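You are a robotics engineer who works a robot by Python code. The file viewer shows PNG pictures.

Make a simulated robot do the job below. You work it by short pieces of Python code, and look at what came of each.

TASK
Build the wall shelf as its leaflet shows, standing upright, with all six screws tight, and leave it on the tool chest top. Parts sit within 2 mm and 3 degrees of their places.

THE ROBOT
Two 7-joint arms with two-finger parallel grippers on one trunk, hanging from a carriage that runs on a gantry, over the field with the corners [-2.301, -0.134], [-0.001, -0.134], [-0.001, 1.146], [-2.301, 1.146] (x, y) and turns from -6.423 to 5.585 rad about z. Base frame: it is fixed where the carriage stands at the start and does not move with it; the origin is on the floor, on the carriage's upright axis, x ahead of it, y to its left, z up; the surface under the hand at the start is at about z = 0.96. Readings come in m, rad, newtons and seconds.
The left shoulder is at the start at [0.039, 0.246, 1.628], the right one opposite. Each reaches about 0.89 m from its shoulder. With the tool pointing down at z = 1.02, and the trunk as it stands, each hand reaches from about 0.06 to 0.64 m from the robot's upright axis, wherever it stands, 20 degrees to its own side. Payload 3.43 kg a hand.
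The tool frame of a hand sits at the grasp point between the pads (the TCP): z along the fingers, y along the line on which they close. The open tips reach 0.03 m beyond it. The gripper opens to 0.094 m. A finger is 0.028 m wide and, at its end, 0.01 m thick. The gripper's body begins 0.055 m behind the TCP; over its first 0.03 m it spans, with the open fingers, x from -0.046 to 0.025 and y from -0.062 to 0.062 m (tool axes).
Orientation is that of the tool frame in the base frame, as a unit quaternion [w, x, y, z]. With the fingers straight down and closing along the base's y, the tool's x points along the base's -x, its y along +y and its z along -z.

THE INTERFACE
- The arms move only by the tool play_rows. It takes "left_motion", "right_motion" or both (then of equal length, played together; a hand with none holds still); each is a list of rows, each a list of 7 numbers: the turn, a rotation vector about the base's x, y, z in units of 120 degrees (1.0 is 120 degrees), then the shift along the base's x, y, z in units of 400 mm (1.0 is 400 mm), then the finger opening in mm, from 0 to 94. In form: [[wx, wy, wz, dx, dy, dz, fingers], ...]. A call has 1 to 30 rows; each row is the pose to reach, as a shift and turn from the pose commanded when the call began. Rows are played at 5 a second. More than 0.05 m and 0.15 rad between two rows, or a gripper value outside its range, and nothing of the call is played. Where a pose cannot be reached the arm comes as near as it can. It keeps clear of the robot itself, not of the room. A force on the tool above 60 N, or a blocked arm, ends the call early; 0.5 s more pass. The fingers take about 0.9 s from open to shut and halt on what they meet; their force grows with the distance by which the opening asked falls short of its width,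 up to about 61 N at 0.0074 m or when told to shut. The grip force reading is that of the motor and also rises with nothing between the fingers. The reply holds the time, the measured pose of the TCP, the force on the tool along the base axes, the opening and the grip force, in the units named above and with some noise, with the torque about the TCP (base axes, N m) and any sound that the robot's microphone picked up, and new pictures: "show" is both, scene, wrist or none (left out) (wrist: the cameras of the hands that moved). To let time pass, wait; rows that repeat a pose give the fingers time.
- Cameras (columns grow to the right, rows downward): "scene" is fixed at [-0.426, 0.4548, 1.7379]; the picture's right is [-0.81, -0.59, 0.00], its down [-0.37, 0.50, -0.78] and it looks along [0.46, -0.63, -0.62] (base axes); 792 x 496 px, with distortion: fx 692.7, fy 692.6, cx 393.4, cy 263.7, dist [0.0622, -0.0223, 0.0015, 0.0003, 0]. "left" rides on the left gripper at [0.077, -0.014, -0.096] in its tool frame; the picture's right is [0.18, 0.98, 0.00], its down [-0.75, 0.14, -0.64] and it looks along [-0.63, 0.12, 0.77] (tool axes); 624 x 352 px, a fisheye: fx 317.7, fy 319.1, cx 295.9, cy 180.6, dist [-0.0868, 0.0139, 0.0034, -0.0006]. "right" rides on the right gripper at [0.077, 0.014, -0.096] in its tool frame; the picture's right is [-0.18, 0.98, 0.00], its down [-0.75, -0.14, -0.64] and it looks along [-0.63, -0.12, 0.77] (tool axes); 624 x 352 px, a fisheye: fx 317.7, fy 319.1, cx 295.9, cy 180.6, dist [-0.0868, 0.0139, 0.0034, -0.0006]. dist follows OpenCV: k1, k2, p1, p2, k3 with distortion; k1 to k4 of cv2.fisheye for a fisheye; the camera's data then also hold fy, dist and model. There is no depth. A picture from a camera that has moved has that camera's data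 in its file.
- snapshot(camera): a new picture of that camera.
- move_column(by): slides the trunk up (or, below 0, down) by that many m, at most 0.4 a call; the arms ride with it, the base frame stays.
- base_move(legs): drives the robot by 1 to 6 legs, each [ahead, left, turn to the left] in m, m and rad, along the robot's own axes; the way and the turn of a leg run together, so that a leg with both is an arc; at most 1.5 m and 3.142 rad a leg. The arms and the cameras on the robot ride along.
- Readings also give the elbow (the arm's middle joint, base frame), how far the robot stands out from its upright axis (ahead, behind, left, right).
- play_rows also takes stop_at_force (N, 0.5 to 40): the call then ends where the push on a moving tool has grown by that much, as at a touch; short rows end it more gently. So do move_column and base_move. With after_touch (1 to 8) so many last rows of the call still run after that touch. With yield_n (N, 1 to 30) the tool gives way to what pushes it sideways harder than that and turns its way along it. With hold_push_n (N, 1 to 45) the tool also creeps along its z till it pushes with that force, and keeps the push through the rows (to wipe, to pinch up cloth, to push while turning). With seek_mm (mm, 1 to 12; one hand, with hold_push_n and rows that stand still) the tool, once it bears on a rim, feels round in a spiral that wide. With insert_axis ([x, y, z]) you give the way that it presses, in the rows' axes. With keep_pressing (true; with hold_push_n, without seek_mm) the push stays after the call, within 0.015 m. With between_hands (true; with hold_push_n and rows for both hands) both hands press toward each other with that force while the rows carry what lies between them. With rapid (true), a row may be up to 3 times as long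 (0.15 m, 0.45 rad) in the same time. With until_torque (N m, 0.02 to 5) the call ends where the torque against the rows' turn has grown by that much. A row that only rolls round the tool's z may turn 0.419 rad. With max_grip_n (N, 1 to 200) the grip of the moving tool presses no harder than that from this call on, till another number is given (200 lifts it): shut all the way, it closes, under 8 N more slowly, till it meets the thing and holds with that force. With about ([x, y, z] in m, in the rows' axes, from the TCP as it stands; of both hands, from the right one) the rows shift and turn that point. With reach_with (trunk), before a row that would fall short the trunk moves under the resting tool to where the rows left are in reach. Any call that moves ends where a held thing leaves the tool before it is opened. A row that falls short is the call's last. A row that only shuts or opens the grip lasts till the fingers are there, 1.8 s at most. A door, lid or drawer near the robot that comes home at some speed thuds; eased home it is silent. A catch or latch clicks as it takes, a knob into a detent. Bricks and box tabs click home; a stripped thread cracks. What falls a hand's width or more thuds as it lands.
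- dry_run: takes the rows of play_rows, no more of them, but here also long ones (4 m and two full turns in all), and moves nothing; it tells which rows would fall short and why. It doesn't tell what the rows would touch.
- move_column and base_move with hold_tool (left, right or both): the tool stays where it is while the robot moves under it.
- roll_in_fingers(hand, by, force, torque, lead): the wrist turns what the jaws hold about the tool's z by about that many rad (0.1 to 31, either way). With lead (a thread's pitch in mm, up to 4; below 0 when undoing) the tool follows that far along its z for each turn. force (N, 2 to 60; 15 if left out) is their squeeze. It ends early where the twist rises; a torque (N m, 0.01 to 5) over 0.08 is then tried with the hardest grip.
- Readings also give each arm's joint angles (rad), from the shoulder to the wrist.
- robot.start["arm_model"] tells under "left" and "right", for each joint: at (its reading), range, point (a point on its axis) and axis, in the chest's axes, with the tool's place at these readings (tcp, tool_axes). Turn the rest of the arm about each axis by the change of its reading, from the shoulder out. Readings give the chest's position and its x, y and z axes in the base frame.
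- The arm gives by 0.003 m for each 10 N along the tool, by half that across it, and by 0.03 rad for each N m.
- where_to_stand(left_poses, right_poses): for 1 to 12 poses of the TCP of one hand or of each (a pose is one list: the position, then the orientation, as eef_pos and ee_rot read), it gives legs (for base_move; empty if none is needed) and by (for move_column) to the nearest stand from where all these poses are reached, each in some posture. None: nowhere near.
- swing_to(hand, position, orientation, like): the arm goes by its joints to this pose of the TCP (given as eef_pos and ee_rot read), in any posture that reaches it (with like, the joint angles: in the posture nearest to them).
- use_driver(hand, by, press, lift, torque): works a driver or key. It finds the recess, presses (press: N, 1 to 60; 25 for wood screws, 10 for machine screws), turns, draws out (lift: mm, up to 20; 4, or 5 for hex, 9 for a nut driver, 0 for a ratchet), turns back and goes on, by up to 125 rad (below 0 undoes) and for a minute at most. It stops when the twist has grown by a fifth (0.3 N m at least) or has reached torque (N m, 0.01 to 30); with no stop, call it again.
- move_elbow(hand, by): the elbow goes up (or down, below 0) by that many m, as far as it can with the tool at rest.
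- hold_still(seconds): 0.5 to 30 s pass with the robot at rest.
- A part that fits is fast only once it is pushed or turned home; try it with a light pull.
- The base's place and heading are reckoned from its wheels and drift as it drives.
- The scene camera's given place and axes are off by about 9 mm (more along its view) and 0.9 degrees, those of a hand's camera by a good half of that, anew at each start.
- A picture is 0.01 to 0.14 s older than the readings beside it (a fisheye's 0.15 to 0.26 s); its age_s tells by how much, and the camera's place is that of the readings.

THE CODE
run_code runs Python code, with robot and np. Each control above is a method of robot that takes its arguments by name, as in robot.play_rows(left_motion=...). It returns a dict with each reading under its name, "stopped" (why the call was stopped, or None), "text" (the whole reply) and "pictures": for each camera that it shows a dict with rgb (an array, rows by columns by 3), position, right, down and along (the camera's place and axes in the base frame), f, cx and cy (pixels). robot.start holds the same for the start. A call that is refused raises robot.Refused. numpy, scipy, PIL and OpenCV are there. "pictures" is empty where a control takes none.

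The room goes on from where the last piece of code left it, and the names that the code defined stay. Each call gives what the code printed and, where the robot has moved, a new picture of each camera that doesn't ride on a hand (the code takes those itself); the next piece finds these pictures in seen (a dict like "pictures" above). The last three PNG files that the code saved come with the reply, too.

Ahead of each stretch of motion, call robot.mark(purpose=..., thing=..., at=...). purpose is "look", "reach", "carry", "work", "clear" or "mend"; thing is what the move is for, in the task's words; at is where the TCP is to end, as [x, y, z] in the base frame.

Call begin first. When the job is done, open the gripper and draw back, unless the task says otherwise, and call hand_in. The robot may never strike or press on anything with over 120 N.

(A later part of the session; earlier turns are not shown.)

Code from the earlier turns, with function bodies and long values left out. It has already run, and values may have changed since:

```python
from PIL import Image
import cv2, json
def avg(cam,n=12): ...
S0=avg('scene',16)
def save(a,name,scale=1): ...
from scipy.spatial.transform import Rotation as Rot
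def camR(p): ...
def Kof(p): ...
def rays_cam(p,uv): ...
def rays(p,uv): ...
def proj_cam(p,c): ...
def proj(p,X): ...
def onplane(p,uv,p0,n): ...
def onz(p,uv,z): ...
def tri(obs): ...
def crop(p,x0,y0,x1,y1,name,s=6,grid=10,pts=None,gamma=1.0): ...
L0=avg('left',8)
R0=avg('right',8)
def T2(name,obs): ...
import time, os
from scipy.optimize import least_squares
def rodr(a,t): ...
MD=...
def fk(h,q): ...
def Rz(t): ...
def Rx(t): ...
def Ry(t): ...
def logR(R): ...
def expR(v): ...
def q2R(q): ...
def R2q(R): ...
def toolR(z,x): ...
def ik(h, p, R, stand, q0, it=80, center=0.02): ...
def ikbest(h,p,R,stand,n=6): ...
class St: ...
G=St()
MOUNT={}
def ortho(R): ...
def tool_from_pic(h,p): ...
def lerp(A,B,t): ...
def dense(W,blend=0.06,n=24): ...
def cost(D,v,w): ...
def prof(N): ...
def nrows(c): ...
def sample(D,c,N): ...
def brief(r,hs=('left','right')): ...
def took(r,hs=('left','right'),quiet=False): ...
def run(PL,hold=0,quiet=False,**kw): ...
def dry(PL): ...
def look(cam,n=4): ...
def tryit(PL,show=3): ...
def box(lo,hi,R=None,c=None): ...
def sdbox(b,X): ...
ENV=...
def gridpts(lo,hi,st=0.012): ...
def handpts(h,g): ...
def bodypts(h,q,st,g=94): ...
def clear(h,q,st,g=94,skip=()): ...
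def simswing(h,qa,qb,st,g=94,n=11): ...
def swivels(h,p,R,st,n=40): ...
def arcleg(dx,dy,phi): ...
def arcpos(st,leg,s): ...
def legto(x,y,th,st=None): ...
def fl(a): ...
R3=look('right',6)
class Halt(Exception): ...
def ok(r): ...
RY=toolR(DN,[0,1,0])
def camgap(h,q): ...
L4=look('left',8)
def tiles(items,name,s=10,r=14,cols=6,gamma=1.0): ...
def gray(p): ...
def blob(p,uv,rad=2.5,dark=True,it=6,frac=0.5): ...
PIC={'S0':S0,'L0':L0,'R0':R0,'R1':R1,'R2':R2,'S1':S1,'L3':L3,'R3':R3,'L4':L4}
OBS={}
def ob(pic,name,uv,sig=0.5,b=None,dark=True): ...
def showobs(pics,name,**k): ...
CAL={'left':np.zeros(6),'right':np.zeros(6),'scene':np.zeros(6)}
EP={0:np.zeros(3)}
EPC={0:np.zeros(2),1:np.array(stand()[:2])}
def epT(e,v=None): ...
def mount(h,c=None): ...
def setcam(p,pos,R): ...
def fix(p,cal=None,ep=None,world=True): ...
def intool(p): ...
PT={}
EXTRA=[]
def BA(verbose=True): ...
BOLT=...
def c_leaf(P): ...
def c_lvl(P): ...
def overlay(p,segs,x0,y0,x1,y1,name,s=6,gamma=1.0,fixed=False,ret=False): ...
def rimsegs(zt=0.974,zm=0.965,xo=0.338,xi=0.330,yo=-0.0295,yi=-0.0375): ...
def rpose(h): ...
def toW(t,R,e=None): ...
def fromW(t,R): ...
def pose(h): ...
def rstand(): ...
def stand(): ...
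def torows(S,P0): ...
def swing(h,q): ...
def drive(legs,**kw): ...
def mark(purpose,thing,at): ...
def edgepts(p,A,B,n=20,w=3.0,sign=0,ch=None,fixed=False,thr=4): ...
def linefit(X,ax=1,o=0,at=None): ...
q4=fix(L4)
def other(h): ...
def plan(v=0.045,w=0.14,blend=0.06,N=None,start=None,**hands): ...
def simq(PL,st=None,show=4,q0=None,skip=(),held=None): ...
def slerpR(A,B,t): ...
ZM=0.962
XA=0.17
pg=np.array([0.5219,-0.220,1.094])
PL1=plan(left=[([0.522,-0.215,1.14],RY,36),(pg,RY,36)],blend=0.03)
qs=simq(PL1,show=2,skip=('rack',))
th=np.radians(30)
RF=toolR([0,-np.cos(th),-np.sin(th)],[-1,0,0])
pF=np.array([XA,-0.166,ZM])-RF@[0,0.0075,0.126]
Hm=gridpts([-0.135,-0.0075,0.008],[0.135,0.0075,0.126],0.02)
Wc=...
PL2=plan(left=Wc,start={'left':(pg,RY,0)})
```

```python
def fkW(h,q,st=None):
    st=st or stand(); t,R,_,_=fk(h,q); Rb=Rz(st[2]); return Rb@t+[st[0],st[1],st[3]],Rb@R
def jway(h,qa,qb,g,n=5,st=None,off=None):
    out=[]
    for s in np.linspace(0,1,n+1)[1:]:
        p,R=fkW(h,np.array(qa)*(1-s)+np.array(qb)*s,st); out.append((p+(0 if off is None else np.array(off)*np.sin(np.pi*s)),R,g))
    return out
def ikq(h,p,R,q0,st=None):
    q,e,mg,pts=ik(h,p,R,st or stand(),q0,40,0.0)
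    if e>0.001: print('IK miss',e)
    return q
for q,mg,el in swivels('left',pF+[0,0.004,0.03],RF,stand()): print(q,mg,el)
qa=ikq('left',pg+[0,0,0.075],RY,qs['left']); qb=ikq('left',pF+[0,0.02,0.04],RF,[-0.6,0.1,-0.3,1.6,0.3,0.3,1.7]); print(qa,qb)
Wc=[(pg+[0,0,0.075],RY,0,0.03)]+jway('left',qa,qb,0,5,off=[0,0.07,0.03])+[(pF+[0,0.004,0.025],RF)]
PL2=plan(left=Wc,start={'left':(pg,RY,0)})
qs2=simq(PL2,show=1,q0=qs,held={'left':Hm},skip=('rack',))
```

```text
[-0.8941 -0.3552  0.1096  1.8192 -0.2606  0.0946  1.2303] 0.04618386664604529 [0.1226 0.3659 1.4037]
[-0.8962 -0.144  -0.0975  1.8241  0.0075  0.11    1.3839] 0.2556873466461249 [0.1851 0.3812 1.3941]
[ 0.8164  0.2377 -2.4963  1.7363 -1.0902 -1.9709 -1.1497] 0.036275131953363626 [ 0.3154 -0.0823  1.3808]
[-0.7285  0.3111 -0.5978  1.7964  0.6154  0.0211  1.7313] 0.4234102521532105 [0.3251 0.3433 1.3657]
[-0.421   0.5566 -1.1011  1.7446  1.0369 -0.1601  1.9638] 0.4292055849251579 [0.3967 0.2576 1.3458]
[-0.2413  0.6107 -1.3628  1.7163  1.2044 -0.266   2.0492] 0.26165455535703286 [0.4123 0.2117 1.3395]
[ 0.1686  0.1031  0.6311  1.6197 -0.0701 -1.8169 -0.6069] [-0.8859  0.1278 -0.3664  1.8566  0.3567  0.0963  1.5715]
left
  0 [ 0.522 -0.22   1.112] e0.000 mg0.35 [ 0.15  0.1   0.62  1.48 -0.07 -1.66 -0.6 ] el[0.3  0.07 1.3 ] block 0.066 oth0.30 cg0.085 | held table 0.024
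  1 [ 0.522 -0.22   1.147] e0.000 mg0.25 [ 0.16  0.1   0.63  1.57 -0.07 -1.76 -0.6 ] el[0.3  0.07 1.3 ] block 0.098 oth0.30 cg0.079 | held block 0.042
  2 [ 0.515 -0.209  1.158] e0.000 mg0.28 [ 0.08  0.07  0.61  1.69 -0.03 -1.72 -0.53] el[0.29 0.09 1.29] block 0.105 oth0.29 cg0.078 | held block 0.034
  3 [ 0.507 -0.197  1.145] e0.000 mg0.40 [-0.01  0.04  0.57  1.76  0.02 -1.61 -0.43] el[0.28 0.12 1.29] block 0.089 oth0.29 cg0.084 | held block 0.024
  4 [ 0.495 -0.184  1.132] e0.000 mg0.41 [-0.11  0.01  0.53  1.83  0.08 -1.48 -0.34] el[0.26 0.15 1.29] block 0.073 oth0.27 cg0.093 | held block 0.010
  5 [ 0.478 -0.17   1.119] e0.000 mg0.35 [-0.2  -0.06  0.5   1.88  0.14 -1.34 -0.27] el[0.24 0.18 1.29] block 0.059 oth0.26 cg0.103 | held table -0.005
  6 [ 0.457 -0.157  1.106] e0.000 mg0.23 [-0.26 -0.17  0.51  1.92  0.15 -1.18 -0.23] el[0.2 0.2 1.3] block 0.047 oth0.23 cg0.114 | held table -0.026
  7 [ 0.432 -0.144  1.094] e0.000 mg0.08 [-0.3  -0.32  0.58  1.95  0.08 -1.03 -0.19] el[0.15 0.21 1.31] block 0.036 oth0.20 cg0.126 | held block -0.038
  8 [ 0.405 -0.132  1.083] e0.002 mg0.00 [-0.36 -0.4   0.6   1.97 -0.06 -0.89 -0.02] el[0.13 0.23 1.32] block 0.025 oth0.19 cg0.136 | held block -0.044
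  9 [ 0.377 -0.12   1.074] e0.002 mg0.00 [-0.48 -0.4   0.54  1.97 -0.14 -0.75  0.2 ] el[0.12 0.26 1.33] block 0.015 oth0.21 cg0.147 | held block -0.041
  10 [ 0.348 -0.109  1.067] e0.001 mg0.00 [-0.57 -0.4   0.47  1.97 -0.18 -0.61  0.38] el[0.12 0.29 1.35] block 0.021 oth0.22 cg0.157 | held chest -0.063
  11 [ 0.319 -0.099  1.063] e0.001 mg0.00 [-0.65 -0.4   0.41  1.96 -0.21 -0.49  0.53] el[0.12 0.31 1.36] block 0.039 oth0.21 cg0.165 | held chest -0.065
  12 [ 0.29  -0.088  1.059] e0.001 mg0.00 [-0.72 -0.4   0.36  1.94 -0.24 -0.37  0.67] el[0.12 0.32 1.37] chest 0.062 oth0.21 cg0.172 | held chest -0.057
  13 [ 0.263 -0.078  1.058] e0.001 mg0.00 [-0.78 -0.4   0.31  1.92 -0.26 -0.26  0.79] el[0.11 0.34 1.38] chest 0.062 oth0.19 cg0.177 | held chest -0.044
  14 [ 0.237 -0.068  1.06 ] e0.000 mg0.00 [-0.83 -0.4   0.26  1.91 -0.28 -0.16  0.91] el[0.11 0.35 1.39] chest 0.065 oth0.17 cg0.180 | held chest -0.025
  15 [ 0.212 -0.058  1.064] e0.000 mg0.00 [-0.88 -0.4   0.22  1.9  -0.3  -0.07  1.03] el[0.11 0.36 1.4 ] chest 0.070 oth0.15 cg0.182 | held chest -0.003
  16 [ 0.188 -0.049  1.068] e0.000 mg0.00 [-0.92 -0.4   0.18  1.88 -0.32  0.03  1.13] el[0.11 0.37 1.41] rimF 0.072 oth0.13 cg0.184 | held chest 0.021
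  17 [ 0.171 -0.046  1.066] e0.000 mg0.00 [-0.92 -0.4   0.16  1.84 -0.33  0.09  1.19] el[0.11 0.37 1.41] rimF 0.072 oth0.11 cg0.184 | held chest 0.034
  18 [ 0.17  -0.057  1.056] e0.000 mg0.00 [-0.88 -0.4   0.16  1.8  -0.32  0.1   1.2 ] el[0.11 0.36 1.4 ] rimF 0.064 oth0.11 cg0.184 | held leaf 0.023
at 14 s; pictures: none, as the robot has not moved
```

```python
def skew(a): return np.array([[0,-a[2],a[1]],[a[2],0,-a[0]],[-a[1],a[0],0.]])
for h in MD: MD[h]['K']=np.array([skew(a) for a in MD[h]['ax']]); MD[h]['K2']=MD[h]['K']@MD[h]['K']
def fkB(h,Q):
    m=MD[h]; B=len(Q); d=Q-m['at']; Ri=np.eye(3)+np.sin(d)[:,:,None,None]*m['K']+(1-np.cos(d))[:,:,None,None]*m['K2']
    R=np.tile(np.eye(3),(B,1,1)); t=np.zeros((B,3)); pts=np.empty((B,7,3)); axs=np.empty((B,7,3))
    for i in range(7):
        pts[:,i]=R@m['pt'][i]+t; axs[:,i]=R@m['ax'][i]; R=R@Ri[:,i]; t=pts[:,i]-R@m['pt'][i]
    return R@m['tcp']+t,R@m['R'],pts,axs
def expB(v):
    return Rot.from_rotvec(v.reshape(-1,3)).as_matrix().reshape(v.shape[:-1]+(3,3))
def smalllog(R): return 0.5*np.stack([R[...,2,1]-R[...,1,2],R[...,0,2]-R[...,2,0],R[...,1,0]-R[...,0,1]],-1)
def trackB(h,q0,Pw,Rw,st,it=3):
    Rb=Rz(st[2]); o=np.array([st[0],st[1],st[3]]); Pc=(Pw-o)@Rb; Rc=Rb.T@Rw; B,N=Pw.shape[:2]; Q=np.tile(q0,(B,1)).astype(float); lo,hi=MD[h]['rng'].T
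    QQ=np.empty((B,N,7)); E=np.empty((B,N)); PP=np.empty((B,N,7,3))
    for n in range(N):
        for k in range(it+1):
            t,R,pts,axs=fkB(h,Q); e=np.concatenate([Pc[:,n]-t,0.3*smalllog(Rc[:,n]@R.transpose(0,2,1))],1)
            if k==it: break
            Jt=np.concatenate([np.cross(axs,t[:,None]-pts),0.3*axs],2); A=Jt.transpose(0,2,1)@Jt+1e-4*np.eye(6)
            dq=(Jt@np.linalg.solve(A,e[...,None]))[...,0]; dq*=np.minimum(1,0.3/np.maximum(np.abs(dq).max(1,keepdims=True),1e-9)); Q=np.clip(Q+dq,lo,hi)
        QQ[:,n]=Q; E[:,n]=np.linalg.norm(e,axis=1); PP[:,n]=pts
    return QQ,E,PP
TRUNK=box([-0.07,-0.145,-0.27],[0.07,0.145,0.2])
def coarsehand(h,g):
    g=g/2000+0.008; X=[[0,s*g,z] for s in(1,-1) for z in(0.02,-0.01,-0.04)]+[[x,y,-0.07] for x in(-0.03,0.01) for y in(-0.048,0.048)]+[[0,0,-0.11],[0,0,-0.15],[0,0,-0.19],list(MOUNT[h][0]+[0.008,0,-0.01])]
    return np.array(X),np.array([0.014]*6+[0.02]*4+[0.058,0.055,0.06,0.028])
def evalB(h,q0,Pw,Rw,st,g,held,skip,obst,margin,qgoal,wgoal,ramp):
    QQ,E,PP=trackB(h,q0,Pw,Rw,st); B,N=E.shape; lo,hi=MD[h]['rng'].T; Rb=Rz(st[2]); o=np.array([st[0],st[1],st[3]])
    c=300*np.clip(E-0.001,0,None).sum(1)+20*(np.clip(0.2-np.minimum(QQ-lo,hi-QQ),0,None)**2).sum((1,2))*3
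    s=np.linspace(0,1,4)[:,None]; fore=PP[:,:,3,None]*(1-s)+PP[:,:,4,None]*s; s=np.array([0.5,0.75])[:,None]; up=PP[:,:,1,None]*(1-s)+PP[:,:,3,None]*s; arm=np.concatenate([fore,up],2)
    Xh,rh=coarsehand(h,g); Xw=np.concatenate([Pw[:,:,None]+np.einsum('bnij,kj->bnki',Rw,Xh),arm@Rb.T+o],2); r=np.r_[rh,[0.056]*6]
    cam=(Xw[:,:,len(rh)-1]-o)@Rb; a=PP[:,:,3]; b=PP[:,:,4]-a; ss=np.clip(((cam-a)*b).sum(2)/(b*b).sum(2),0,1); cg=np.linalg.norm(a+ss[...,None]*b-cam,axis=2); c+=300*np.clip(0.073-cg,0,None).sum(1)
    if held is not None: Xw=np.concatenate([Xw,Pw[:,:,None]+np.einsum('bnij,kj->bnki',Rw,held)],2); r=np.r_[r,np.zeros(len(held))]
    F=Xw.reshape(-1,3); dt=sdbox(TRUNK,(F-o)@Rb).reshape(B,N,-1)-0.025-r; c+=150*np.clip(0.02-dt.min(2),0,None).sum(1)
    lo_=F.min(0)-0.1; hi_=F.max(0)+0.1; d=np.full((B,N),1.0)
    for k,bx in ENV.items():
        if k in skip: continue
        d=np.minimum(d,(sdbox(bx,F).reshape(B,N,-1)-r).min(2))
    if obst is not None:
        for X0,r0 in zip(*obst): d=np.minimum(d,(np.linalg.norm(Xw-X0,axis=3)-r-r0).min(2)-0.005)
    c+=200*np.clip(margin*ramp-d,0,None).sum(1)
    dP=np.linalg.norm(np.diff(Pw,axis=1),axis=2)/0.045; dR=np.linalg.norm(smalllog(Rw[:,1:]@Rw[:,:-1].transpose(0,1,3,2)),axis=2)/0.14
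    c+=0.25*np.sqrt(dP**2+dR**2).sum(1)+0.5*(np.diff(QQ,axis=1)**2).sum((1,2))*N/10
    if qgoal is not None: c+=wgoal*((QQ[:,-1]-qgoal)**2).sum(1)
    return c,QQ,d
def optpath(h,A,Bp,q0,g=20,held=None,skip=(),st=None,margin=0.03,qgoal=None,wgoal=2.0,N=20,iters=22,pop=110,qo=None,via=None,rotvec=None,rotscale=0.3,seed=0):
    st=st or stand(); s=np.linspace(0,1,N); A0=np.array(A[0],float); B0=np.array(Bp[0],float)
    w=logR(Bp[1]@A[1].T) if rotvec is None else np.array(rotvec); P0=A0+np.outer(s,B0-A0); R0=expB(np.outer(s,w))@A[1]
    bas=np.stack([np.sin(k*np.pi*s) for k in(1,2,3)],1); mu=np.zeros((3,6))
    if via is not None: mu[0,:3]=via
    sd=np.outer([1,0.5,0.25],[0.06]*3+[rotscale]*3); rg=np.random.default_rng(seed); ramp=np.clip(np.minimum(s,1-s)*6+0.15,0,1)
    ho=other(h); qo=np.array(G.r[ho+'_joint angles'] if qo is None else qo); t,R,pts,_=fk(ho,qo); Xh,rh=coarsehand(ho,G.grip[ho]); Xo=np.vstack([Xh[[0,3,6,7,8,9,10,12,13]]@R.T+t,(pts[3]+pts[4])/2,pts[3]]); ro=np.r_[rh[[0,3,6,7,8,9,10,12,13]],0.06,0.06]
    if G.held[ho] is not None and len(G.held[ho])<40: Xo=np.vstack([Xo,G.held[ho]@R.T+t]); ro=np.r_[ro,np.full(len(G.held[ho]),0.005)]
    Xo=Xo@Rz(st[2]).T+[st[0],st[1],st[3]]; best=(1e18,mu)
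    def build(C): 
        D=np.einsum('nk,bkj->bnj',bas,C); return P0+D[...,:3],expB(D[...,3:])@R0
    for it in range(iters):
        C=mu+sd*rg.normal(size=(pop,3,6)); C[0]=best[1]; C[1]=mu; Pw,Rw=build(C); c,QQ,d=evalB(h,np.array(q0),Pw,Rw,st,g,held,skip,(Xo,ro),margin,qgoal,wgoal,ramp)
        ix=np.argsort(c)[:pop//7]
        if c[ix[0]]<=best[0]: best=(c[ix[0]],C[ix[0]].copy(),QQ[ix[0]],d[ix[0]])
        ww=np.log(len(ix)+0.5)-np.log(np.arange(1,len(ix)+1)); ww/=ww.sum(); m2=np.einsum('b,bkj->kj',ww,C[ix]); sd=0.6*sd+0.4*np.sqrt(np.einsum('b,bkj->kj',ww,(C[ix]-mu)**2)); mu=m2
    Pw,Rw=build(best[1][None]); print('opt cost %.2f'%best[0],'min clear %.3f'%best[3][2:-2].min(),'q end',best[2][-1].round(2))
    return [(Pw[0,n],Rw[0,n]) for n in range(1,N)]
def edgeptsbox(lo,hi,st=0.045):
    X=gridpts(lo,hi,st); k=(np.isclose(X,lo)|np.isclose(X,hi)).sum(1); return X[k>=2]
def plate(lo,hi,st=0.045):
    lo=np.array(lo,float); hi=np.array(hi,float); return edgeptsbox(lo,hi,st)
Hm=plate([-0.135,-0.0075,0.008],[0.135,0.0075,0.126]); print(len(Hm))
ENV['rack']=box([0.568,-0.37,0.9],[0.80,-0.07,1.10]); ENV['comb']=box([0.495,-0.27,0.9],[0.57,-0.17,1.005])
t0=time.time()
mid=optpath('left',(pg+[0,0,0.06],RY),(pF+[0,0.006,0.03],RF),ikq('left',pg+[0,0,0.06],RY,qs['left']),16,Hm,qgoal=np.array([-0.73,0.3,-0.6,1.8,0.6,0.02,1.73]),via=[0,0.05,0.03]); print(time.time()-t0)
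PL2=plan(left=[(pg+[0,0,0.06],RY,0,0.03)]+mid,start={'left':(pg,RY,0)})
qs2=simq(PL2,show=1,q0=qs,held={'left':Hm})
```

```text
32
opt cost 5.98 min clear 0.030 q end [-0.73  0.31 -0.6   1.8   0.62  0.02  1.73]
12.900131702423096
left
  0 [ 0.522 -0.22   1.112] e0.000 mg0.35 [ 0.15  0.1   0.62  1.48 -0.07 -1.66 -0.6 ] el[0.3  0.07 1.3 ] rack 0.025 oth0.30 cg0.085 | held comb -0.019
  1 [ 0.52  -0.219  1.147] e0.000 mg0.26 [ 0.15  0.1   0.63  1.58 -0.06 -1.75 -0.6 ] el[0.3  0.07 1.3 ] rack 0.037 oth0.29 cg0.079 | held comb 0.015
  2 [ 0.504 -0.204  1.18 ] e0.000 mg0.25 [ 0.05  0.05  0.6   1.8  -0.04 -1.76 -0.54] el[0.28 0.1  1.29] rack 0.069 oth0.29 cg0.076 | held block 0.038
  3 [ 0.482 -0.188  1.206] e0.000 mg0.30 [-0.08  0.02  0.53  2.   -0.01 -1.71 -0.43] el[0.27 0.14 1.29] rack 0.102 oth0.28 cg0.077 | held block 0.044
  4 [ 0.448 -0.174  1.226] e0.000 mg0.34 [-0.25  0.09  0.37  2.17  0.02 -1.64 -0.21] el[0.29 0.2  1.29] leaf 0.135 oth0.29 cg0.079 | held block 0.057
  5 [ 0.405 -0.169  1.227] e0.000 mg0.26 [-0.38  0.32  0.13  2.25  0.06 -1.61  0.17] el[0.35 0.23 1.32] leaf 0.125 oth0.32 cg0.086 | held block 0.054
  6 [ 0.364 -0.167  1.213] e0.000 mg0.26 [-0.38  0.49 -0.09  2.25  0.1  -1.61  0.51] el[0.4  0.23 1.34] leaf 0.107 oth0.31 cg0.098 | held block 0.040
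  7 [ 0.339 -0.163  1.199] e0.000 mg0.26 [-0.38  0.53 -0.18  2.25  0.14 -1.57  0.7 ] el[0.41 0.23 1.34] leaf 0.095 oth0.29 cg0.109 | held block 0.038
  8 [ 0.325 -0.157  1.19 ] e0.000 mg0.26 [-0.42  0.55 -0.23  2.26  0.19 -1.5   0.82] el[0.41 0.24 1.35] leaf 0.093 oth0.28 cg0.119 | held leaf 0.048
  9 [ 0.315 -0.149  1.183] e0.000 mg0.24 [-0.47  0.57 -0.26  2.27  0.26 -1.41  0.93] el[0.42 0.25 1.35] leaf 0.096 oth0.27 cg0.129 | held leaf 0.038
  10 [ 0.306 -0.14   1.177] e0.000 mg0.23 [-0.52  0.6  -0.3   2.28  0.34 -1.3   1.03] el[0.42 0.26 1.36] leaf 0.100 oth0.25 cg0.139 | held leaf 0.032
  11 [ 0.298 -0.131  1.171] e0.000 mg0.22 [-0.57  0.62 -0.35  2.29  0.44 -1.18  1.11] el[0.43 0.27 1.37] leaf 0.106 oth0.24 cg0.148 | held leaf 0.031
  12 [ 0.289 -0.121  1.164] e0.000 mg0.23 [-0.62  0.61 -0.38  2.29  0.53 -1.03  1.16] el[0.43 0.29 1.38] leaf 0.112 oth0.22 cg0.156 | held leaf 0.032
  13 [ 0.279 -0.11   1.156] e0.000 mg0.24 [-0.68  0.58 -0.4   2.27  0.57 -0.88  1.22] el[0.41 0.31 1.38] leaf 0.117 oth0.21 cg0.164 | held leaf 0.032
  14 [ 0.266 -0.1    1.145] e0.000 mg0.28 [-0.73  0.54 -0.43  2.23  0.6  -0.71  1.3 ] el[0.4  0.32 1.39] leaf 0.122 oth0.19 cg0.172 | held leaf 0.033
  15 [ 0.249 -0.088  1.131] e0.000 mg0.34 [-0.77  0.5  -0.46  2.17  0.61 -0.53  1.4 ] el[0.39 0.34 1.39] leaf 0.125 oth0.17 cg0.178 | held leaf 0.034
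  16 [ 0.227 -0.077  1.112] e0.000 mg0.37 [-0.78  0.44 -0.5   2.08  0.61 -0.35  1.5 ] el[0.37 0.35 1.39] chest 0.117 oth0.15 cg0.182 | held leaf 0.030
  17 [ 0.2   -0.066  1.088] e0.000 mg0.38 [-0.77  0.38 -0.54  1.95  0.61 -0.16  1.61] el[0.35 0.35 1.38] chest 0.096 oth0.13 cg0.184 | held leaf 0.028
  18 [ 0.18  -0.058  1.071] e0.000 mg0.40 [-0.75  0.33 -0.57  1.85  0.6  -0.03  1.68] el[0.33 0.35 1.37] rimF 0.078 oth0.12 cg0.184 | held leaf 0.027
  19 [ 0.17  -0.055  1.061] e0.000 mg0.41 [-0.74  0.3  -0.58  1.8   0.6   0.03  1.72] el[0.32 0.35 1.37] rimF 0.069 oth0.11 cg0.183 | held leaf 0.027
at 14 s; pictures: none, as the robot has not moved
```

```python
mark('reach','middle shelf board',pg)
PL1=plan(left=[([0.522,-0.215,1.145],RY,36),(pg,RY,36)],blend=0.025)
r=ok(run(PL1))
L5=look('left',6); print(pose('left')); save(L5['rgb'],'l.png',2)
```

```text
t 15.4 stopped: None
  > left joints allow a turn about the tool's z of: [3.665, -5.061]
  > stops so far: 1
  left p [0.5194, -0.2206, 1.0926] F [-1.1, 0.8, -1.2] T [-0.01, 0.03, 0.02] open 0.0366 gf 0.0 q [0.155, 0.108, 0.625, 1.417, -0.065, -1.613, -0.604] el [0.2991, 0.0638, 1.297]
(array([ 0.5242, -0.2181,  1.0922]), array([[-0.005 ,  1.    , -0.0045],
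       [ 1.    ,  0.0051,  0.0064],
       [ 0.0064, -0.0045, -1.    ]]))
at 15 s; pictures: scene, l.png
```

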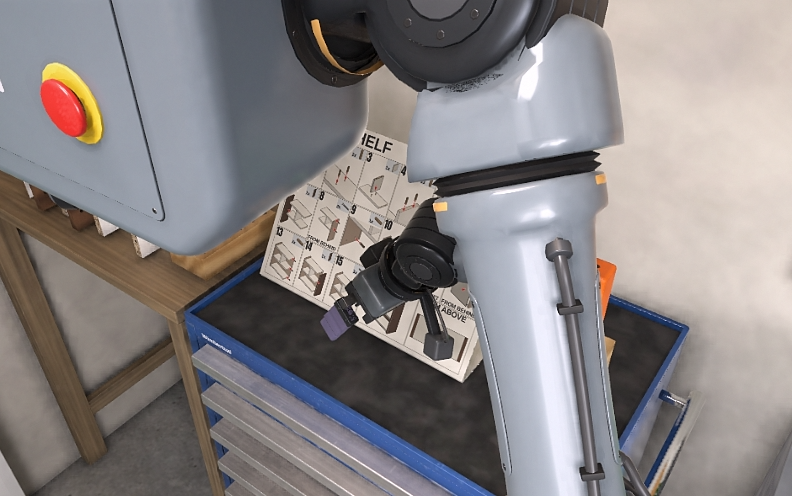

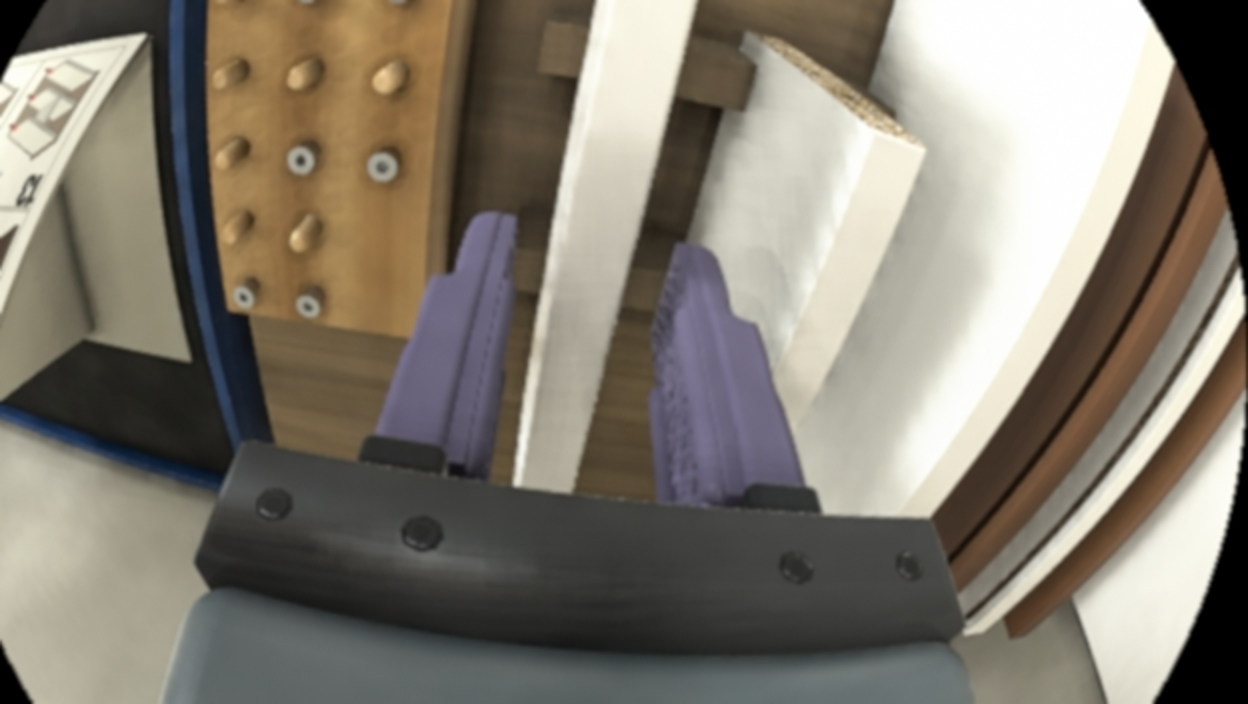

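```python
G.cmd={}
p_,R_=toW(np.array([0.528,-0.15,1.165]),RY); P0=PL1['left'][0]; G.cmd['left']=fromW(p_+(pg-P0[0]),RY@P0[1].T@R_); G.cmd['right']=rpose('right')
def err(h):
    p,R=pose(h); c=toW(*G.cmd[h]); return np.r_[(p-c[0])*1000,logR(R@c[1].T)*1000].round(1)
print(err('left'))
def cmdW(h): return toW(*G.cmd[h])
def plan(v=0.045,w=0.14,blend=0.06,N=None,start=None,meas=False,**hands):
    D={};C={};P0={}
    for h,W in hands.items():
        if start: P0[h]=start[h]
        else: p,R=pose(h) if meas else cmdW(h); P0[h]=(p,R,G.grip[h])
        WW=[P0[h]]
        for x in W:
            x=list(x)+[None]*(3-len(x)); WW.append(tuple(WW[-1][k] if x[k] is None else x[k] for k in range(3))+tuple(x[3:]))
        D[h]=dense(WW,blend); C[h]=cost(D[h],v,w)
    N=max([nrows(C[h]) for h in hands]+[N or 1])
    return {h:(P0[h],sample(D[h],C[h],N)) for h in hands}
def play(rows,quiet=False,**kw):
    r=took(robot.play_rows(**{h+'_motion':v for h,v in rows.items()},**kw),rows.keys(),quiet)
    special=any(k in kw for k in('hold_push_n','yield_n','seek_mm','about'))
    for h,v in rows.items():
        a=np.array(v[-1])
        if r['stopped'] or special or 'short' in r['text']: G.cmd[h]=rpose(h)
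        else: G.cmd[h]=(G.cmd[h][0]+a[3:6]*0.4,ortho(expR(a[:3]*2*np.pi/3)@G.cmd[h][1]))
        G.grip[h]=a[6]
    return r
def run(PL,hold=0,quiet=False,grip=None,**kw):
    N=len(next(iter(PL.values()))[1]); PL={h:(P0,S+[S[-1]]*hold+([(S[-1][0],S[-1][1],grip[h] if h in grip else S[-1][2])] if grip else [])) for h,(P0,S) in PL.items()}; N+=hold+(1 if grip else 0)
    k=int(np.ceil(N/30)); cuts=np.linspace(0,N,k+1).round().astype(int)
    for a,b in zip(cuts[:-1],cuts[1:]):
        r=play({h:torows(S[a:b],P0 if a==0 else S[a-1]) for h,(P0,S) in PL.items()},quiet,**kw)
        if r['stopped']: break
    if not quiet:
        for h in PL: print('  pose',h,pose(h)[0],'err',err(h))
    return r
def swing(h,q):
    st=rstand(); t,R,_,_=fk(h,q); Rb=Rz(st[2]); p=Rb@t+[st[0],st[1],st[3]]
    r=took(robot.swing_to(hand=h,position=fl(p),orientation=R2q(Rb@R),like=fl(q)),[h]); G.cmd[h]=rpose(h) if r['stopped'] else (p,ortho(Rb@R)); return ok(r)
def drive(legs,**kw):
    e0=G.epoch; s0=rstand()
    r=took(robot.base_move(legs=legs,**kw)); G.epoch+=1; s1=rstand(); c=np.array(s1[:2]); EPC[G.epoch]=c
    Re,te=epT(e0); cw=(Re@np.r_[c,0]+te)[:2]; EP[G.epoch]=np.r_[cw-c,EP[e0][2]]; print('stand',np.round(stand(),4))
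    D=Rz(s1[2]-s0[2])
    for h in G.cmd: G.cmd[h]=rpose(h) if kw.get('hold_tool') in(h,'both') else (D@(G.cmd[h][0]-[s0[0],s0[1],s0[3]])+[s1[0],s1[1],s1[3]],D@G.cmd[h][1])
    return ok(r)
q5=fix(L5)
for x in(0.514,0.530):
    e=edgepts(L5,[x,-0.16,1.0857],[x,-0.26,1.0857],30,8); X=onz(q5,e,1.0857); print(linefit(X,1,0,-0.22))
PL=plan(left=[([0.5219,-0.2185,1.093],RY,24)],meas=True)
r=ok(run(PL,grip={'left':0}))
L6=look('left',4); save(L6['rgb'],'l.png',2)
```

```text
[-0.1  1.9  0.2  4.9 -0.3  5.4]
(np.float64(0.5135769339518961), np.float64(-0.0003461912294846143), np.float64(7.358057036424372e-05), np.int64(29))
(np.float64(0.5305322171694506), np.float64(-0.0014817440468440862), np.float64(0.00011557111715905371), np.int64(30))
t 16.3 stopped: None
  > left joints allow a turn about the tool's z of: [3.665, -5.061]
  > stops so far: 1
  left p [0.5187, -0.2219, 1.0944] F [0.4, 1.1, 0.3] T [-0.16, 0.05, -0.02] open 0.0142 gf 61.2 q [0.15, 0.106, 0.621, 1.428, -0.068, -1.609, -0.606] el [0.3005, 0.0659, 1.3022]
  pose left [ 0.5215 -0.2202  1.0945] err [-0.4  0.2  1.8  3.2 -1.9  1.6]
at 16 s; pictures: scene, l.png
```

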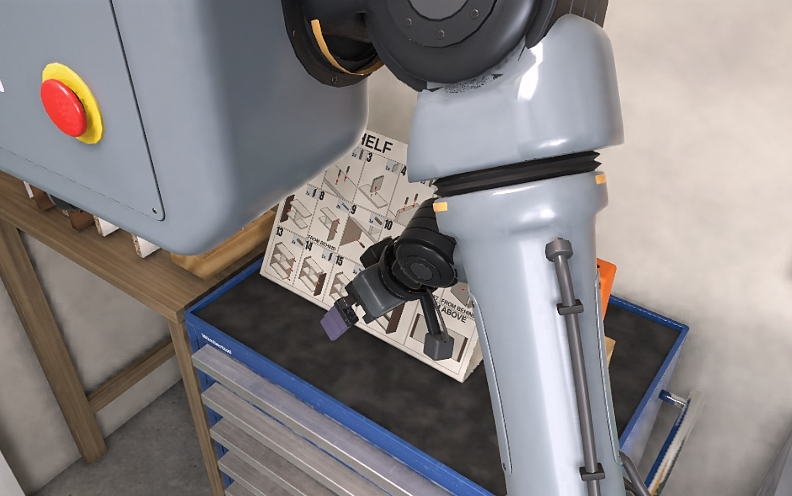

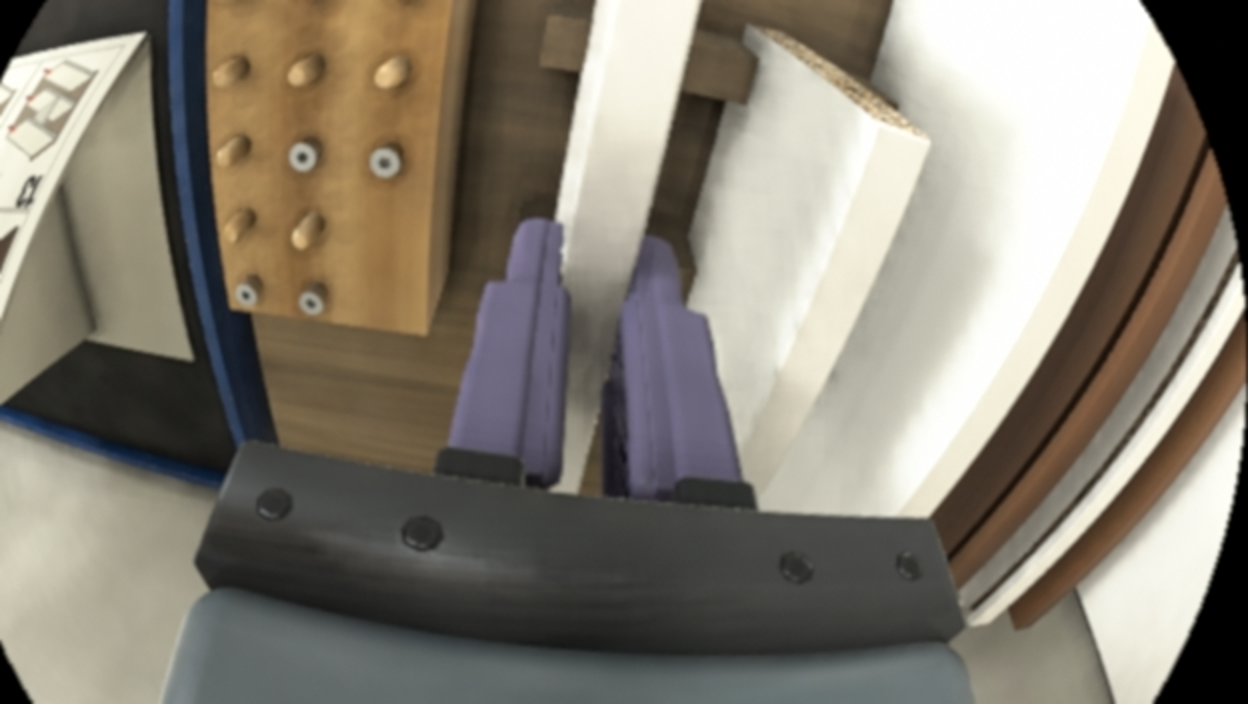

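```python
def addpic(name,p,names,rad=2.5,sig=0.25,dark=True,maxd=4):
    PIC[name]=p; q=fix(p)
    for n in names:
        uv=proj(q,PT[n])[0]
        if 4<uv[0]<p['rgb'].shape[1]-4 and 4<uv[1]<p['rgb'].shape[0]-4:
            b=blob(p,uv,rad,dark)
            if np.linalg.norm(b-uv)<maxd: OBS[(name,n)]=(b,sig)
            print(name,n,(b-uv).round(1))
addpic('L5',L5,['sb3','sc3','sa5','sb5'],2.8); addpic('L6',L6,['sb3','sc3','sa5','sb5'],2.8)
ob('L5','d_pt',(462.3,74.5),0.7); ob('L6','d_pt',(465.3,71),0.7)
showobs(['L5','L6'],'a.png',s=8,r=12,cols=5)
BA()
print({n:PT[n] for n in('sb3','mh_up','mh_lo','m_pt','m_pb','lf_bl','rim_fl','d_pt')})
```

```text
L5 sb3 [3.3 0.8]
L5 sc3 [3.  1.3]
L5 sa5 [2.3 0.8]
L5 sb5 [2.8 0.1]
L6 sb3 [0.3 2.5]
L6 sc3 [0.1 2.7]
L6 sa5 [-0.1  2.4]
L6 sb5 [0.3 1.6]
cost 65.65780725820521 129
left [ 3.4499  1.0404 -7.0787  1.0306 -1.4237  3.1811] sd [1.1 0.5 1.6 1.7 2.1 1.4]
right [-0.3252 -1.5548 -1.4203  2.0355  3.1863  7.0664] sd [1.1 0.4 1.5 1.4 2.3 1.7]
scene [ 1.1144 -7.0723  6.7529  1.9426  7.65   -2.4076] sd [3.3 4.1 3.5 3.3 2.  3.1]
bolt [ 0.025  -0.0673  0.0379  0.0208] ep {1: array([ 0.0046,  0.0052, -0.0053])} [0.0014 0.0016 0.0023]
L4 rms 0.25 [] [ 0.1 -0.5  0.3 -1.9 -0.1  0.4]
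R0 rms 0.16 [] [ 0.3 -0.2 -0.5 -0.7  0.7 -2.5]
S0 rms 0.40 [('g7', array([ 0.1, -1.3]))] 
R2 rms 0.12 [] [ 0.1  0.1  0.1  0.2 -0.5  0.3]
R1 rms 0.40 [] [-0.2  0.  -0.4 -0.4  1.9  0.3]
R3 rms 0.32 [] [-0.1  0.1  0.   0.1 -1.9  1. ]
L0 rms 0.32 [] [-0.1  0.1  0.  -0.3  0.6  0.3]
L3 rms 0.23 [] [ 0.2 -0.   0.2 -0.2 -3.3 -0.5]
L5 rms 0.28 [] [-0.8 -0.   1.  -0.3  1.5 -0.8]
L6 rms 0.17 [] [ 0.1  0.4 -0.4  0.9 -0.5  0.2]
[ 0.   0.3  0.   0.2 -0.1 -0.3 -0.2 -0.8] [-0.5 -0.2  0.1  0.1  0.3 -0.1  0.   0.4]
{'sb3': array([ 0.426 , -0.219 ,  1.0159]), 'mh_up': array([ 0.5153, -0.2198,  1.0553]), 'mh_lo': array([ 0.5151, -0.2199,  0.9967]), 'm_pt': array([ 0.5295, -0.0855,  1.0848]), 'm_pb': array([ 0.5139, -0.0853,  0.9672]), 'lf_bl': array([ 0.3166, -0.1779,  0.9665]), 'rim_fl': array([ 0.3377, -0.0292,  0.9703]), 'd_pt': array([ 0.5851, -0.161 ,  1.083 ])}
at 16 s; pictures: a.png
```

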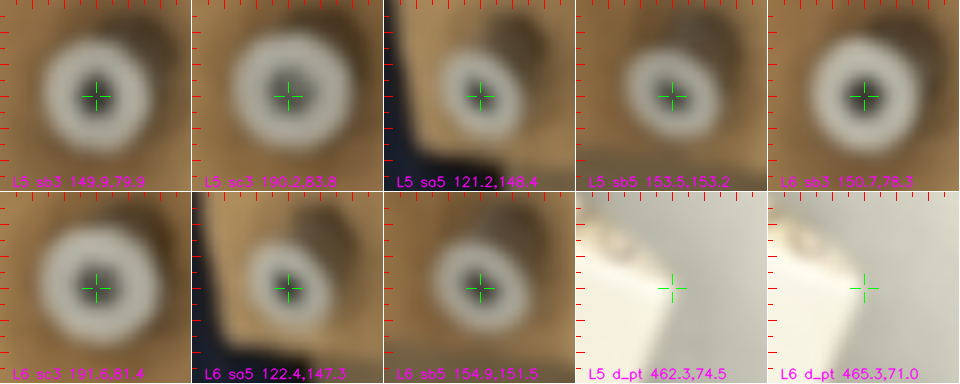

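```python
lg=[l for l in G.log]
c4=(np.array([0.528,-0.15,1.165]),RY); c6=G.cmd['left']
d5=torows(PL['left'][1],PL['left'][0])[-1]; c5=(c6[0]-np.array(d5[3:6])*0.4,expR(-np.array(d5[:3])*2*np.pi/3)@c6[1])
for nm,p,c,l in(('L4',L4,c4,lg[-3]),('L5',L5,c5,lg[-2]),('L6',L6,c6,lg[-1])):
    e=(np.array(l['left_eef_pos']),q2R(l['left_ee_rot'])); f=fkW('left',l['left_joint angles'],rstand())
    print(nm,l['chest position'],l['left_ee_rot'])
    for k,T in(('cmd',c),('cam',p['tool']),('eef',e),('fk',f)):
        pp=dict(p); pp['tool']=T; q=fix(pp); ns=[n for (a,n) in OBS if a==nm and n[0]=='s' and n[1]!='4']
        res=np.array([OBS[(nm,n)][0]-proj(q,PT[n])[0] for n in ns])
        print('  ',k,((T[0]-c[0])*1000).round(1),(logR(T[1]@c[1].T)*1000).round(1),'px',res.mean(0).round(2))
for i in range(3):
    p=robot.snapshot(camera='left')['pictures']['left']; print(p['position'],p['along'],p['age_s'],blob(p,(190,82),2.8))
```

```text
L4 [-0.0067, 0.168, 1.6276] [0.002, 0.707, 0.707, 0.001]
   cmd [0. 0. 0.] [0. 0. 0.] px [ 2.   -2.17]
   cam [-2.4 -0.   2. ] [-1.5 -4.8  0.4] px [-0.07 -1.27]
   eef [-2.2 -1.3  2.2] [-1.4 -4.2  0. ] px [-0.05 -0.07]
   fk [-2.  -1.3  0.8] [-1.1 -6.1 -2.1] px [ 0.76 -1.03]
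L5 [-0.0067, 0.1681, 1.6276] [-0.002, 0.705, 0.71, 0.0]
   cmd [0. 0. 0.] [0. 0. 0.] px [2.11 1.53]
   cam [-0.1  1.9  0.2] [ 4.9 -0.3  5.4] px [ 2.09 -0.58]
   eef [-2.   0.9  0.6] [ 1.3 -2.   2.6] px [-0.32  0.56]
   fk [-1.5  0.7 -0.1] [3.4 0.7 1.2] px [0.19 0.26]
L6 [-0.0067, 0.1681, 1.6275] [0.001, 0.708, 0.707, 0.0]
   cmd [0. 0. 0.] [0. 0. 0.] px [0.47 0.48]
   cam [-0.4  0.2  1.8] [ 3.2 -1.9  1.6] px [-0.61  1.02]
   eef [-0.4  0.1  1.6] [ 3.5 -1.7 -0.8] px [-0.57  0.81]
   fk [0.1 0.3 0.8] [ 3.4 -2.4 -3. ] px [ 0.44 -0.2 ]
[ 0.5044 -0.1446  1.1904] [ 0.1187 -0.6332 -0.7649] 0.226 [191.5651  81.4639]
[ 0.5044 -0.1446  1.1904] [ 0.1187 -0.6332 -0.7649] 0.226 [191.5792  81.4366]
[ 0.5044 -0.1446  1.1904] [ 0.1187 -0.6332 -0.7649] 0.226 [191.5687  81.4759]
at 16 s; pictures: none, as the robot has not moved
```

```python
def logstand(l):
    c=l['chest position']; ax=l['chest axes'][0]; return (c[0],c[1],np.arctan2(ax[1],ax[0]),c[2])
def samples(l,h): return [(np.array(l[h+'_eef_pos']),q2R(l[h+'_ee_rot'])),fkW(h,l[h+'_joint angles'],logstand(l))]
def meanpose(S): return np.mean([s[0] for s in S],0),ortho(np.sum([s[1] for s in S],0))
LG=[robot.start]+G.log
for h in('left','right'):
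    D=np.array([np.r_[(lambda a:(a[1][0]-a[0][0],logR(a[1][1]@a[0][1].T)))(samples(l,h))] for l in LG])*1000; print(h,'fk-eef mean',D.mean(0).round(1),'sd',D.std(0).round(1))
print(np.array([samples(l,'right')[0][0] for l in LG[4:]]).std(0),np.array([samples(l,'right')[1][0] for l in LG[4:]]).std(0),np.array([l['right_joint angles'] for l in LG[4:]]).std(0))
print([l['time_s'] for l in LG])
```

```text
left fk-eef mean [ 1.  -0.2 -0.9  0.5  0.  -0.6] sd [0.8 0.3 0.6 0.6 1.6 1.2]
right fk-eef mean [ 0.1  0.6  0.1  0.2  1.2 -0.5] sd [0.7 0.3 0.5 0.8 1.2 1.7]
[0.0001 0.0001 0.    ] [0. 0. 0.] [0.    0.    0.    0.    0.    0.    0.001]
[0.0, 1.9, 4.6, 5.6, 9.8, 13.9, 15.4, 16.3]
at 16 s; pictures: none, as the robot has not moved
```

```python
for nm,i in dict(L0=0,R0=0,R1=1,R2=2,L3=4,R3=4,L4=5,L5=6,L6=7).items():
    p=PIC[nm]; p['tool']=meanpose([tool_from_pic(p['cam'],p)]+samples(LG[i],p['cam']))
def rpose(h):
    p=robot.snapshot(camera=h)['pictures'][h]; return meanpose([tool_from_pic(h,p)]+samples(G.r,h))
def look(cam,n=4):
    p=avg(cam,n); p['epoch']=G.epoch; p['cam']=cam
    if cam!='scene': p['tool']=meanpose([tool_from_pic(cam,p)]+samples(G.r,cam))
    return p
import inspect
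_ls=least_squares
DPS=np.r_[[0.0005]*3,[0.0013]*3]
def BA(verbose=True,show=None):
    from collections import Counter
    from scipy.sparse import lil_matrix
    cnt=Counter(n for p,n in OBS); names=[n for n in cnt if cnt[n]>=2]; eps=sorted({PIC[p]['epoch'] for p,n in OBS if PIC[p]['cam']!='scene'}-{0})
    for n in names:
        if n not in PT: PT[n]=tri([(fix(PIC[p]),uv) for (p,m),(uv,s) in OBS.items() if m==n])[0]
    x0=np.r_[CAL['left'],CAL['right'],CAL['scene'],G.bolt,np.concatenate([EP.get(e,np.zeros(3)) for e in eps]),np.concatenate([PT[n] for n in names])]
    byp={}
    for (p,n),(uv,s) in OBS.items():
        if n in names: byp.setdefault(p,[]).append((names.index(n),uv,s))
    byp={p:(np.array([a[0] for a in v]),np.array([a[1] for a in v]),np.array([a[2] for a in v])) for p,v in byp.items()}
    pics=[p for p in byp if PIC[p]['cam']!='scene']; n0=len(x0); x0=np.r_[x0,np.zeros(6*len(pics))]
    def un(x): return {'left':x[:6],'right':x[6:12],'scene':x[12:18]},x[18:22],{e:x[22+3*i:25+3*i] for i,e in enumerate(eps)},x[22+3*len(eps):n0].reshape(-1,3),x[n0:].reshape(-1,6)
    def res(x,det=False):
        cal,b,ep,X,dp=un(x); out=[]; D={}
        for p,(ix,uv,s) in byp.items():
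            q=fix(PIC[p],cal,ep)
            if p in pics: d=dp[pics.index(p)]; q=setcam(q,q['position']+d[:3],expR(d[3:])@camR(q))
            e=proj(q,X[ix])-uv; out.append((e/s[:,None]).ravel()); D[p]=e
        B=np.array([[b[0],-b[2],b[1]],[b[0],-b[3],b[1]],[b[0],b[3],b[1]],[b[0],b[2],b[1]]])
        for h,p in(('left',L0),('right',R0)):
            e=proj(setcam(p,*mount(h,cal[h])),B)-BOLT[h]; out.append(e.ravel()/0.5); D[h]=e
            out.append(cal[h]/np.r_[[0.003]*3,[0.006]*3])
        out+=[cal['scene']/np.r_[[0.006]*3,[0.009]*3],[(b[0]-0.025)/0.002]]+[ep[e]/[0.03,0.03,0.05] for e in eps]+[(dp/DPS).ravel()]
        Pn=dict(zip(names,X))
        for f in EXTRA: out.append(np.atleast_1d(f(Pn)))
        return D if det else np.concatenate(out)
    s=least_squares(res,x0,loss='soft_l1',f_scale=2,x_scale=0.001,max_nfev=15); cal,b,ep,X,dp=un(s.x)
    CAL.update({k:v.copy() for k,v in cal.items()}); EP.update({k:v.copy() for k,v in ep.items()}); PT.update(dict(zip(names,X))); G.bolt=b
    for p,d in zip(pics,dp): PIC[p]['dp']=d.copy()
    sd=np.sqrt(np.diag(np.linalg.inv(s.jac.T@s.jac)))
    if verbose:
        print('cost %.1f'%s.cost,len(s.fun)-len(s.x)); 
        for i,k in enumerate(('left','right','scene')): print(k,(cal[k]*1000).round(1),'sd',(sd[6*i:6*i+6]*1000).round(1))
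        print('ep',{e:(v*1000).round(1) for e,v in ep.items()}); D=res(s.x,True)
        for p,(ix,uv,sg) in byp.items():
            if show is None or p in show: print(p,'rms %.2f'%np.sqrt((D[p]**2).mean()),[(names[i],e.round(1)) for i,e in zip(ix,D[p]) if np.abs(e).max()>1.0],(dp[pics.index(p)]*1000).round(1) if p in pics else '')
BA()
print({n:PT[n] for n in('sb3','mh_up','mh_lo','m_pt','m_pb','lf_bl','rim_fl','d_pt')})
G.cmd['left']=(G.cmd['left'][0]+[-0.0012,0.0002,0.0011],G.cmd['left'][1]); G.cmd['right']=rpose('right')
pgrip=pose('left'); print(pgrip,err('left'))
G.held['left']=Hm
PL2=plan(left=[(pgrip[0]+[0,0,0.065],RY,0,0.02)]+mid[1:]); dry(PL2)
```

```text
cost 41.2 129
left [ 4.9  0.7 -6.2  2.7 -0.7  2.4] sd [1.1 0.5 1.5 1.5 2.2 1.6]
right [ 1.1 -1.1 -0.3  1.9  2.3  8.3] sd [1.1 0.4 1.5 1.5 2.1 1.7]
scene [-0.3 -7.2  5.9  0.7  8.5 -2.4] sd [3.2 4.  3.3 3.2 1.9 3. ]
ep {1: array([ 2.6,  2.1, -3.6])}
L4 rms 0.26 [] [ 0.1 -0.4  0.5 -1.2  0.3  0.2]
R0 rms 0.12 [] [ 0.5 -0.  -0.3 -0.2  0.4 -1.2]
S0 rms 0.37 [('g7', array([ 0.1, -1.3]))] 
R2 rms 0.09 [] [ 0.1  0.2  0.1  0.3 -0.2  0.4]
R1 rms 0.26 [] [-0.2 -0.2 -0.8 -0.9  1.3 -0.1]
R3 rms 0.30 [] [-0.2  0.2 -0.   0.2 -1.1  0.9]
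L0 rms 0.22 [] [-0.3  0.1 -0.  -0.4  0.8  0.2]
L3 rms 0.20 [] [ 0.3 -0.   0.1 -0.2 -1.8 -0.5]
L5 rms 0.27 [] [-0.1  0.2  0.8  0.2  0.3 -0.6]
L6 rms 0.16 [] [-0.1  0.1 -0.4  0.  -0.   0.4]
{'sb3': array([ 0.4241, -0.2201,  1.0151]), 'mh_up': array([ 0.5132, -0.2207,  1.0544]), 'mh_lo': array([ 0.513 , -0.2208,  0.9961]), 'm_pt': array([ 0.5271, -0.0863,  1.084 ]), 'm_pb': array([ 0.5116, -0.0863,  0.9665]), 'lf_bl': array([ 0.3145, -0.1792,  0.9658]), 'rim_fl': array([ 0.3357, -0.0306,  0.9693]), 'd_pt': array([ 0.5831, -0.1621,  1.0818])}
(array([ 0.52  , -0.2216,  1.0942]), array([[ 0.0049,  1.    ,  0.0017],
       [ 1.    , -0.0049, -0.0015],
       [-0.0015,  0.0017, -1.    ]])) [ 1.  -0.   0.3  3.4 -2.  -0.7]
20 rows; dry: every row is in reach
at 16 s; pictures: scene
```

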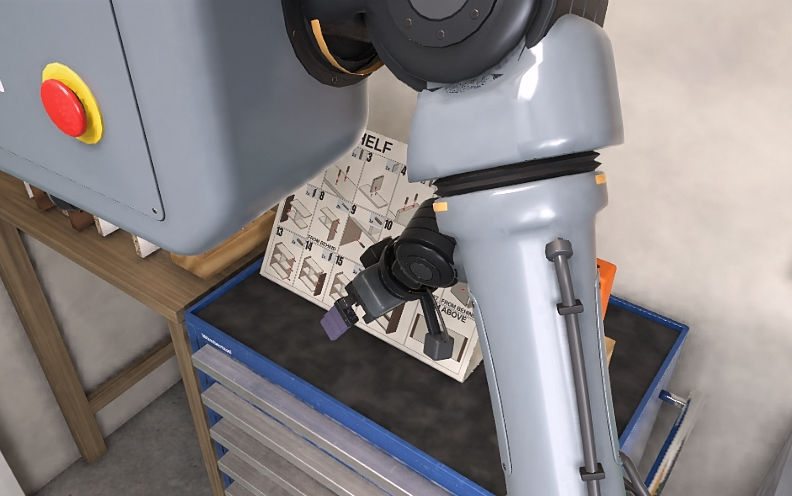

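```python
mark('carry','middle shelf board',pF)
r=ok(run(PL2))
L7=look('left',6); R7=look('right',6)
def boxsegs(lo,hi,T=None,c=0):
    lo=np.array(lo,float); hi=np.array(hi,float); out=[]
    for ax in range(3):
        o=[k for k in range(3) if k!=ax]
        for a in(lo,hi):
            for b in(lo,hi):
                A=lo.copy(); A[o[0]]=a[o[0]]; A[o[1]]=b[o[1]]; B=A.copy(); B[ax]=hi[ax]
                out.append((A,B,c) if T is None else (T[0]+T[1]@A,T[0]+T[1]@B,c))
    return out
sg=boxsegs([-0.1345,-0.008,0.010],[0.1355,0.008,0.128],pose('left'))+rimsegs(0.970,0.961,0.339,0.331,-0.0285,-0.0365)
overlay(L7,sg,0,0,624,352,'l.png',2.5); overlay(R7,sg,100,0,520,260,'r.png',3.5)
```

```text
t 21.0 stopped: None
  > left joints allow a turn about the tool's z of: [5.061, -1.571]
  > stops so far: 1
  left p [0.1699, -0.0557, 1.0608] F [-0.2, 0.1, -2.6] T [0.16, 0.0, -0.01] open 0.0141 gf 61.2 q [-0.81, 0.202, -0.443, 1.813, 0.452, 0.065, 1.644] el [0.2879, 0.3638, 1.3779]
  pose left [ 0.1723 -0.054   1.0609] err [ 2.3  0.7 -0.6  4.1 -1.1  3.6]
at 21 s; pictures: scene, l.png, r.png
```

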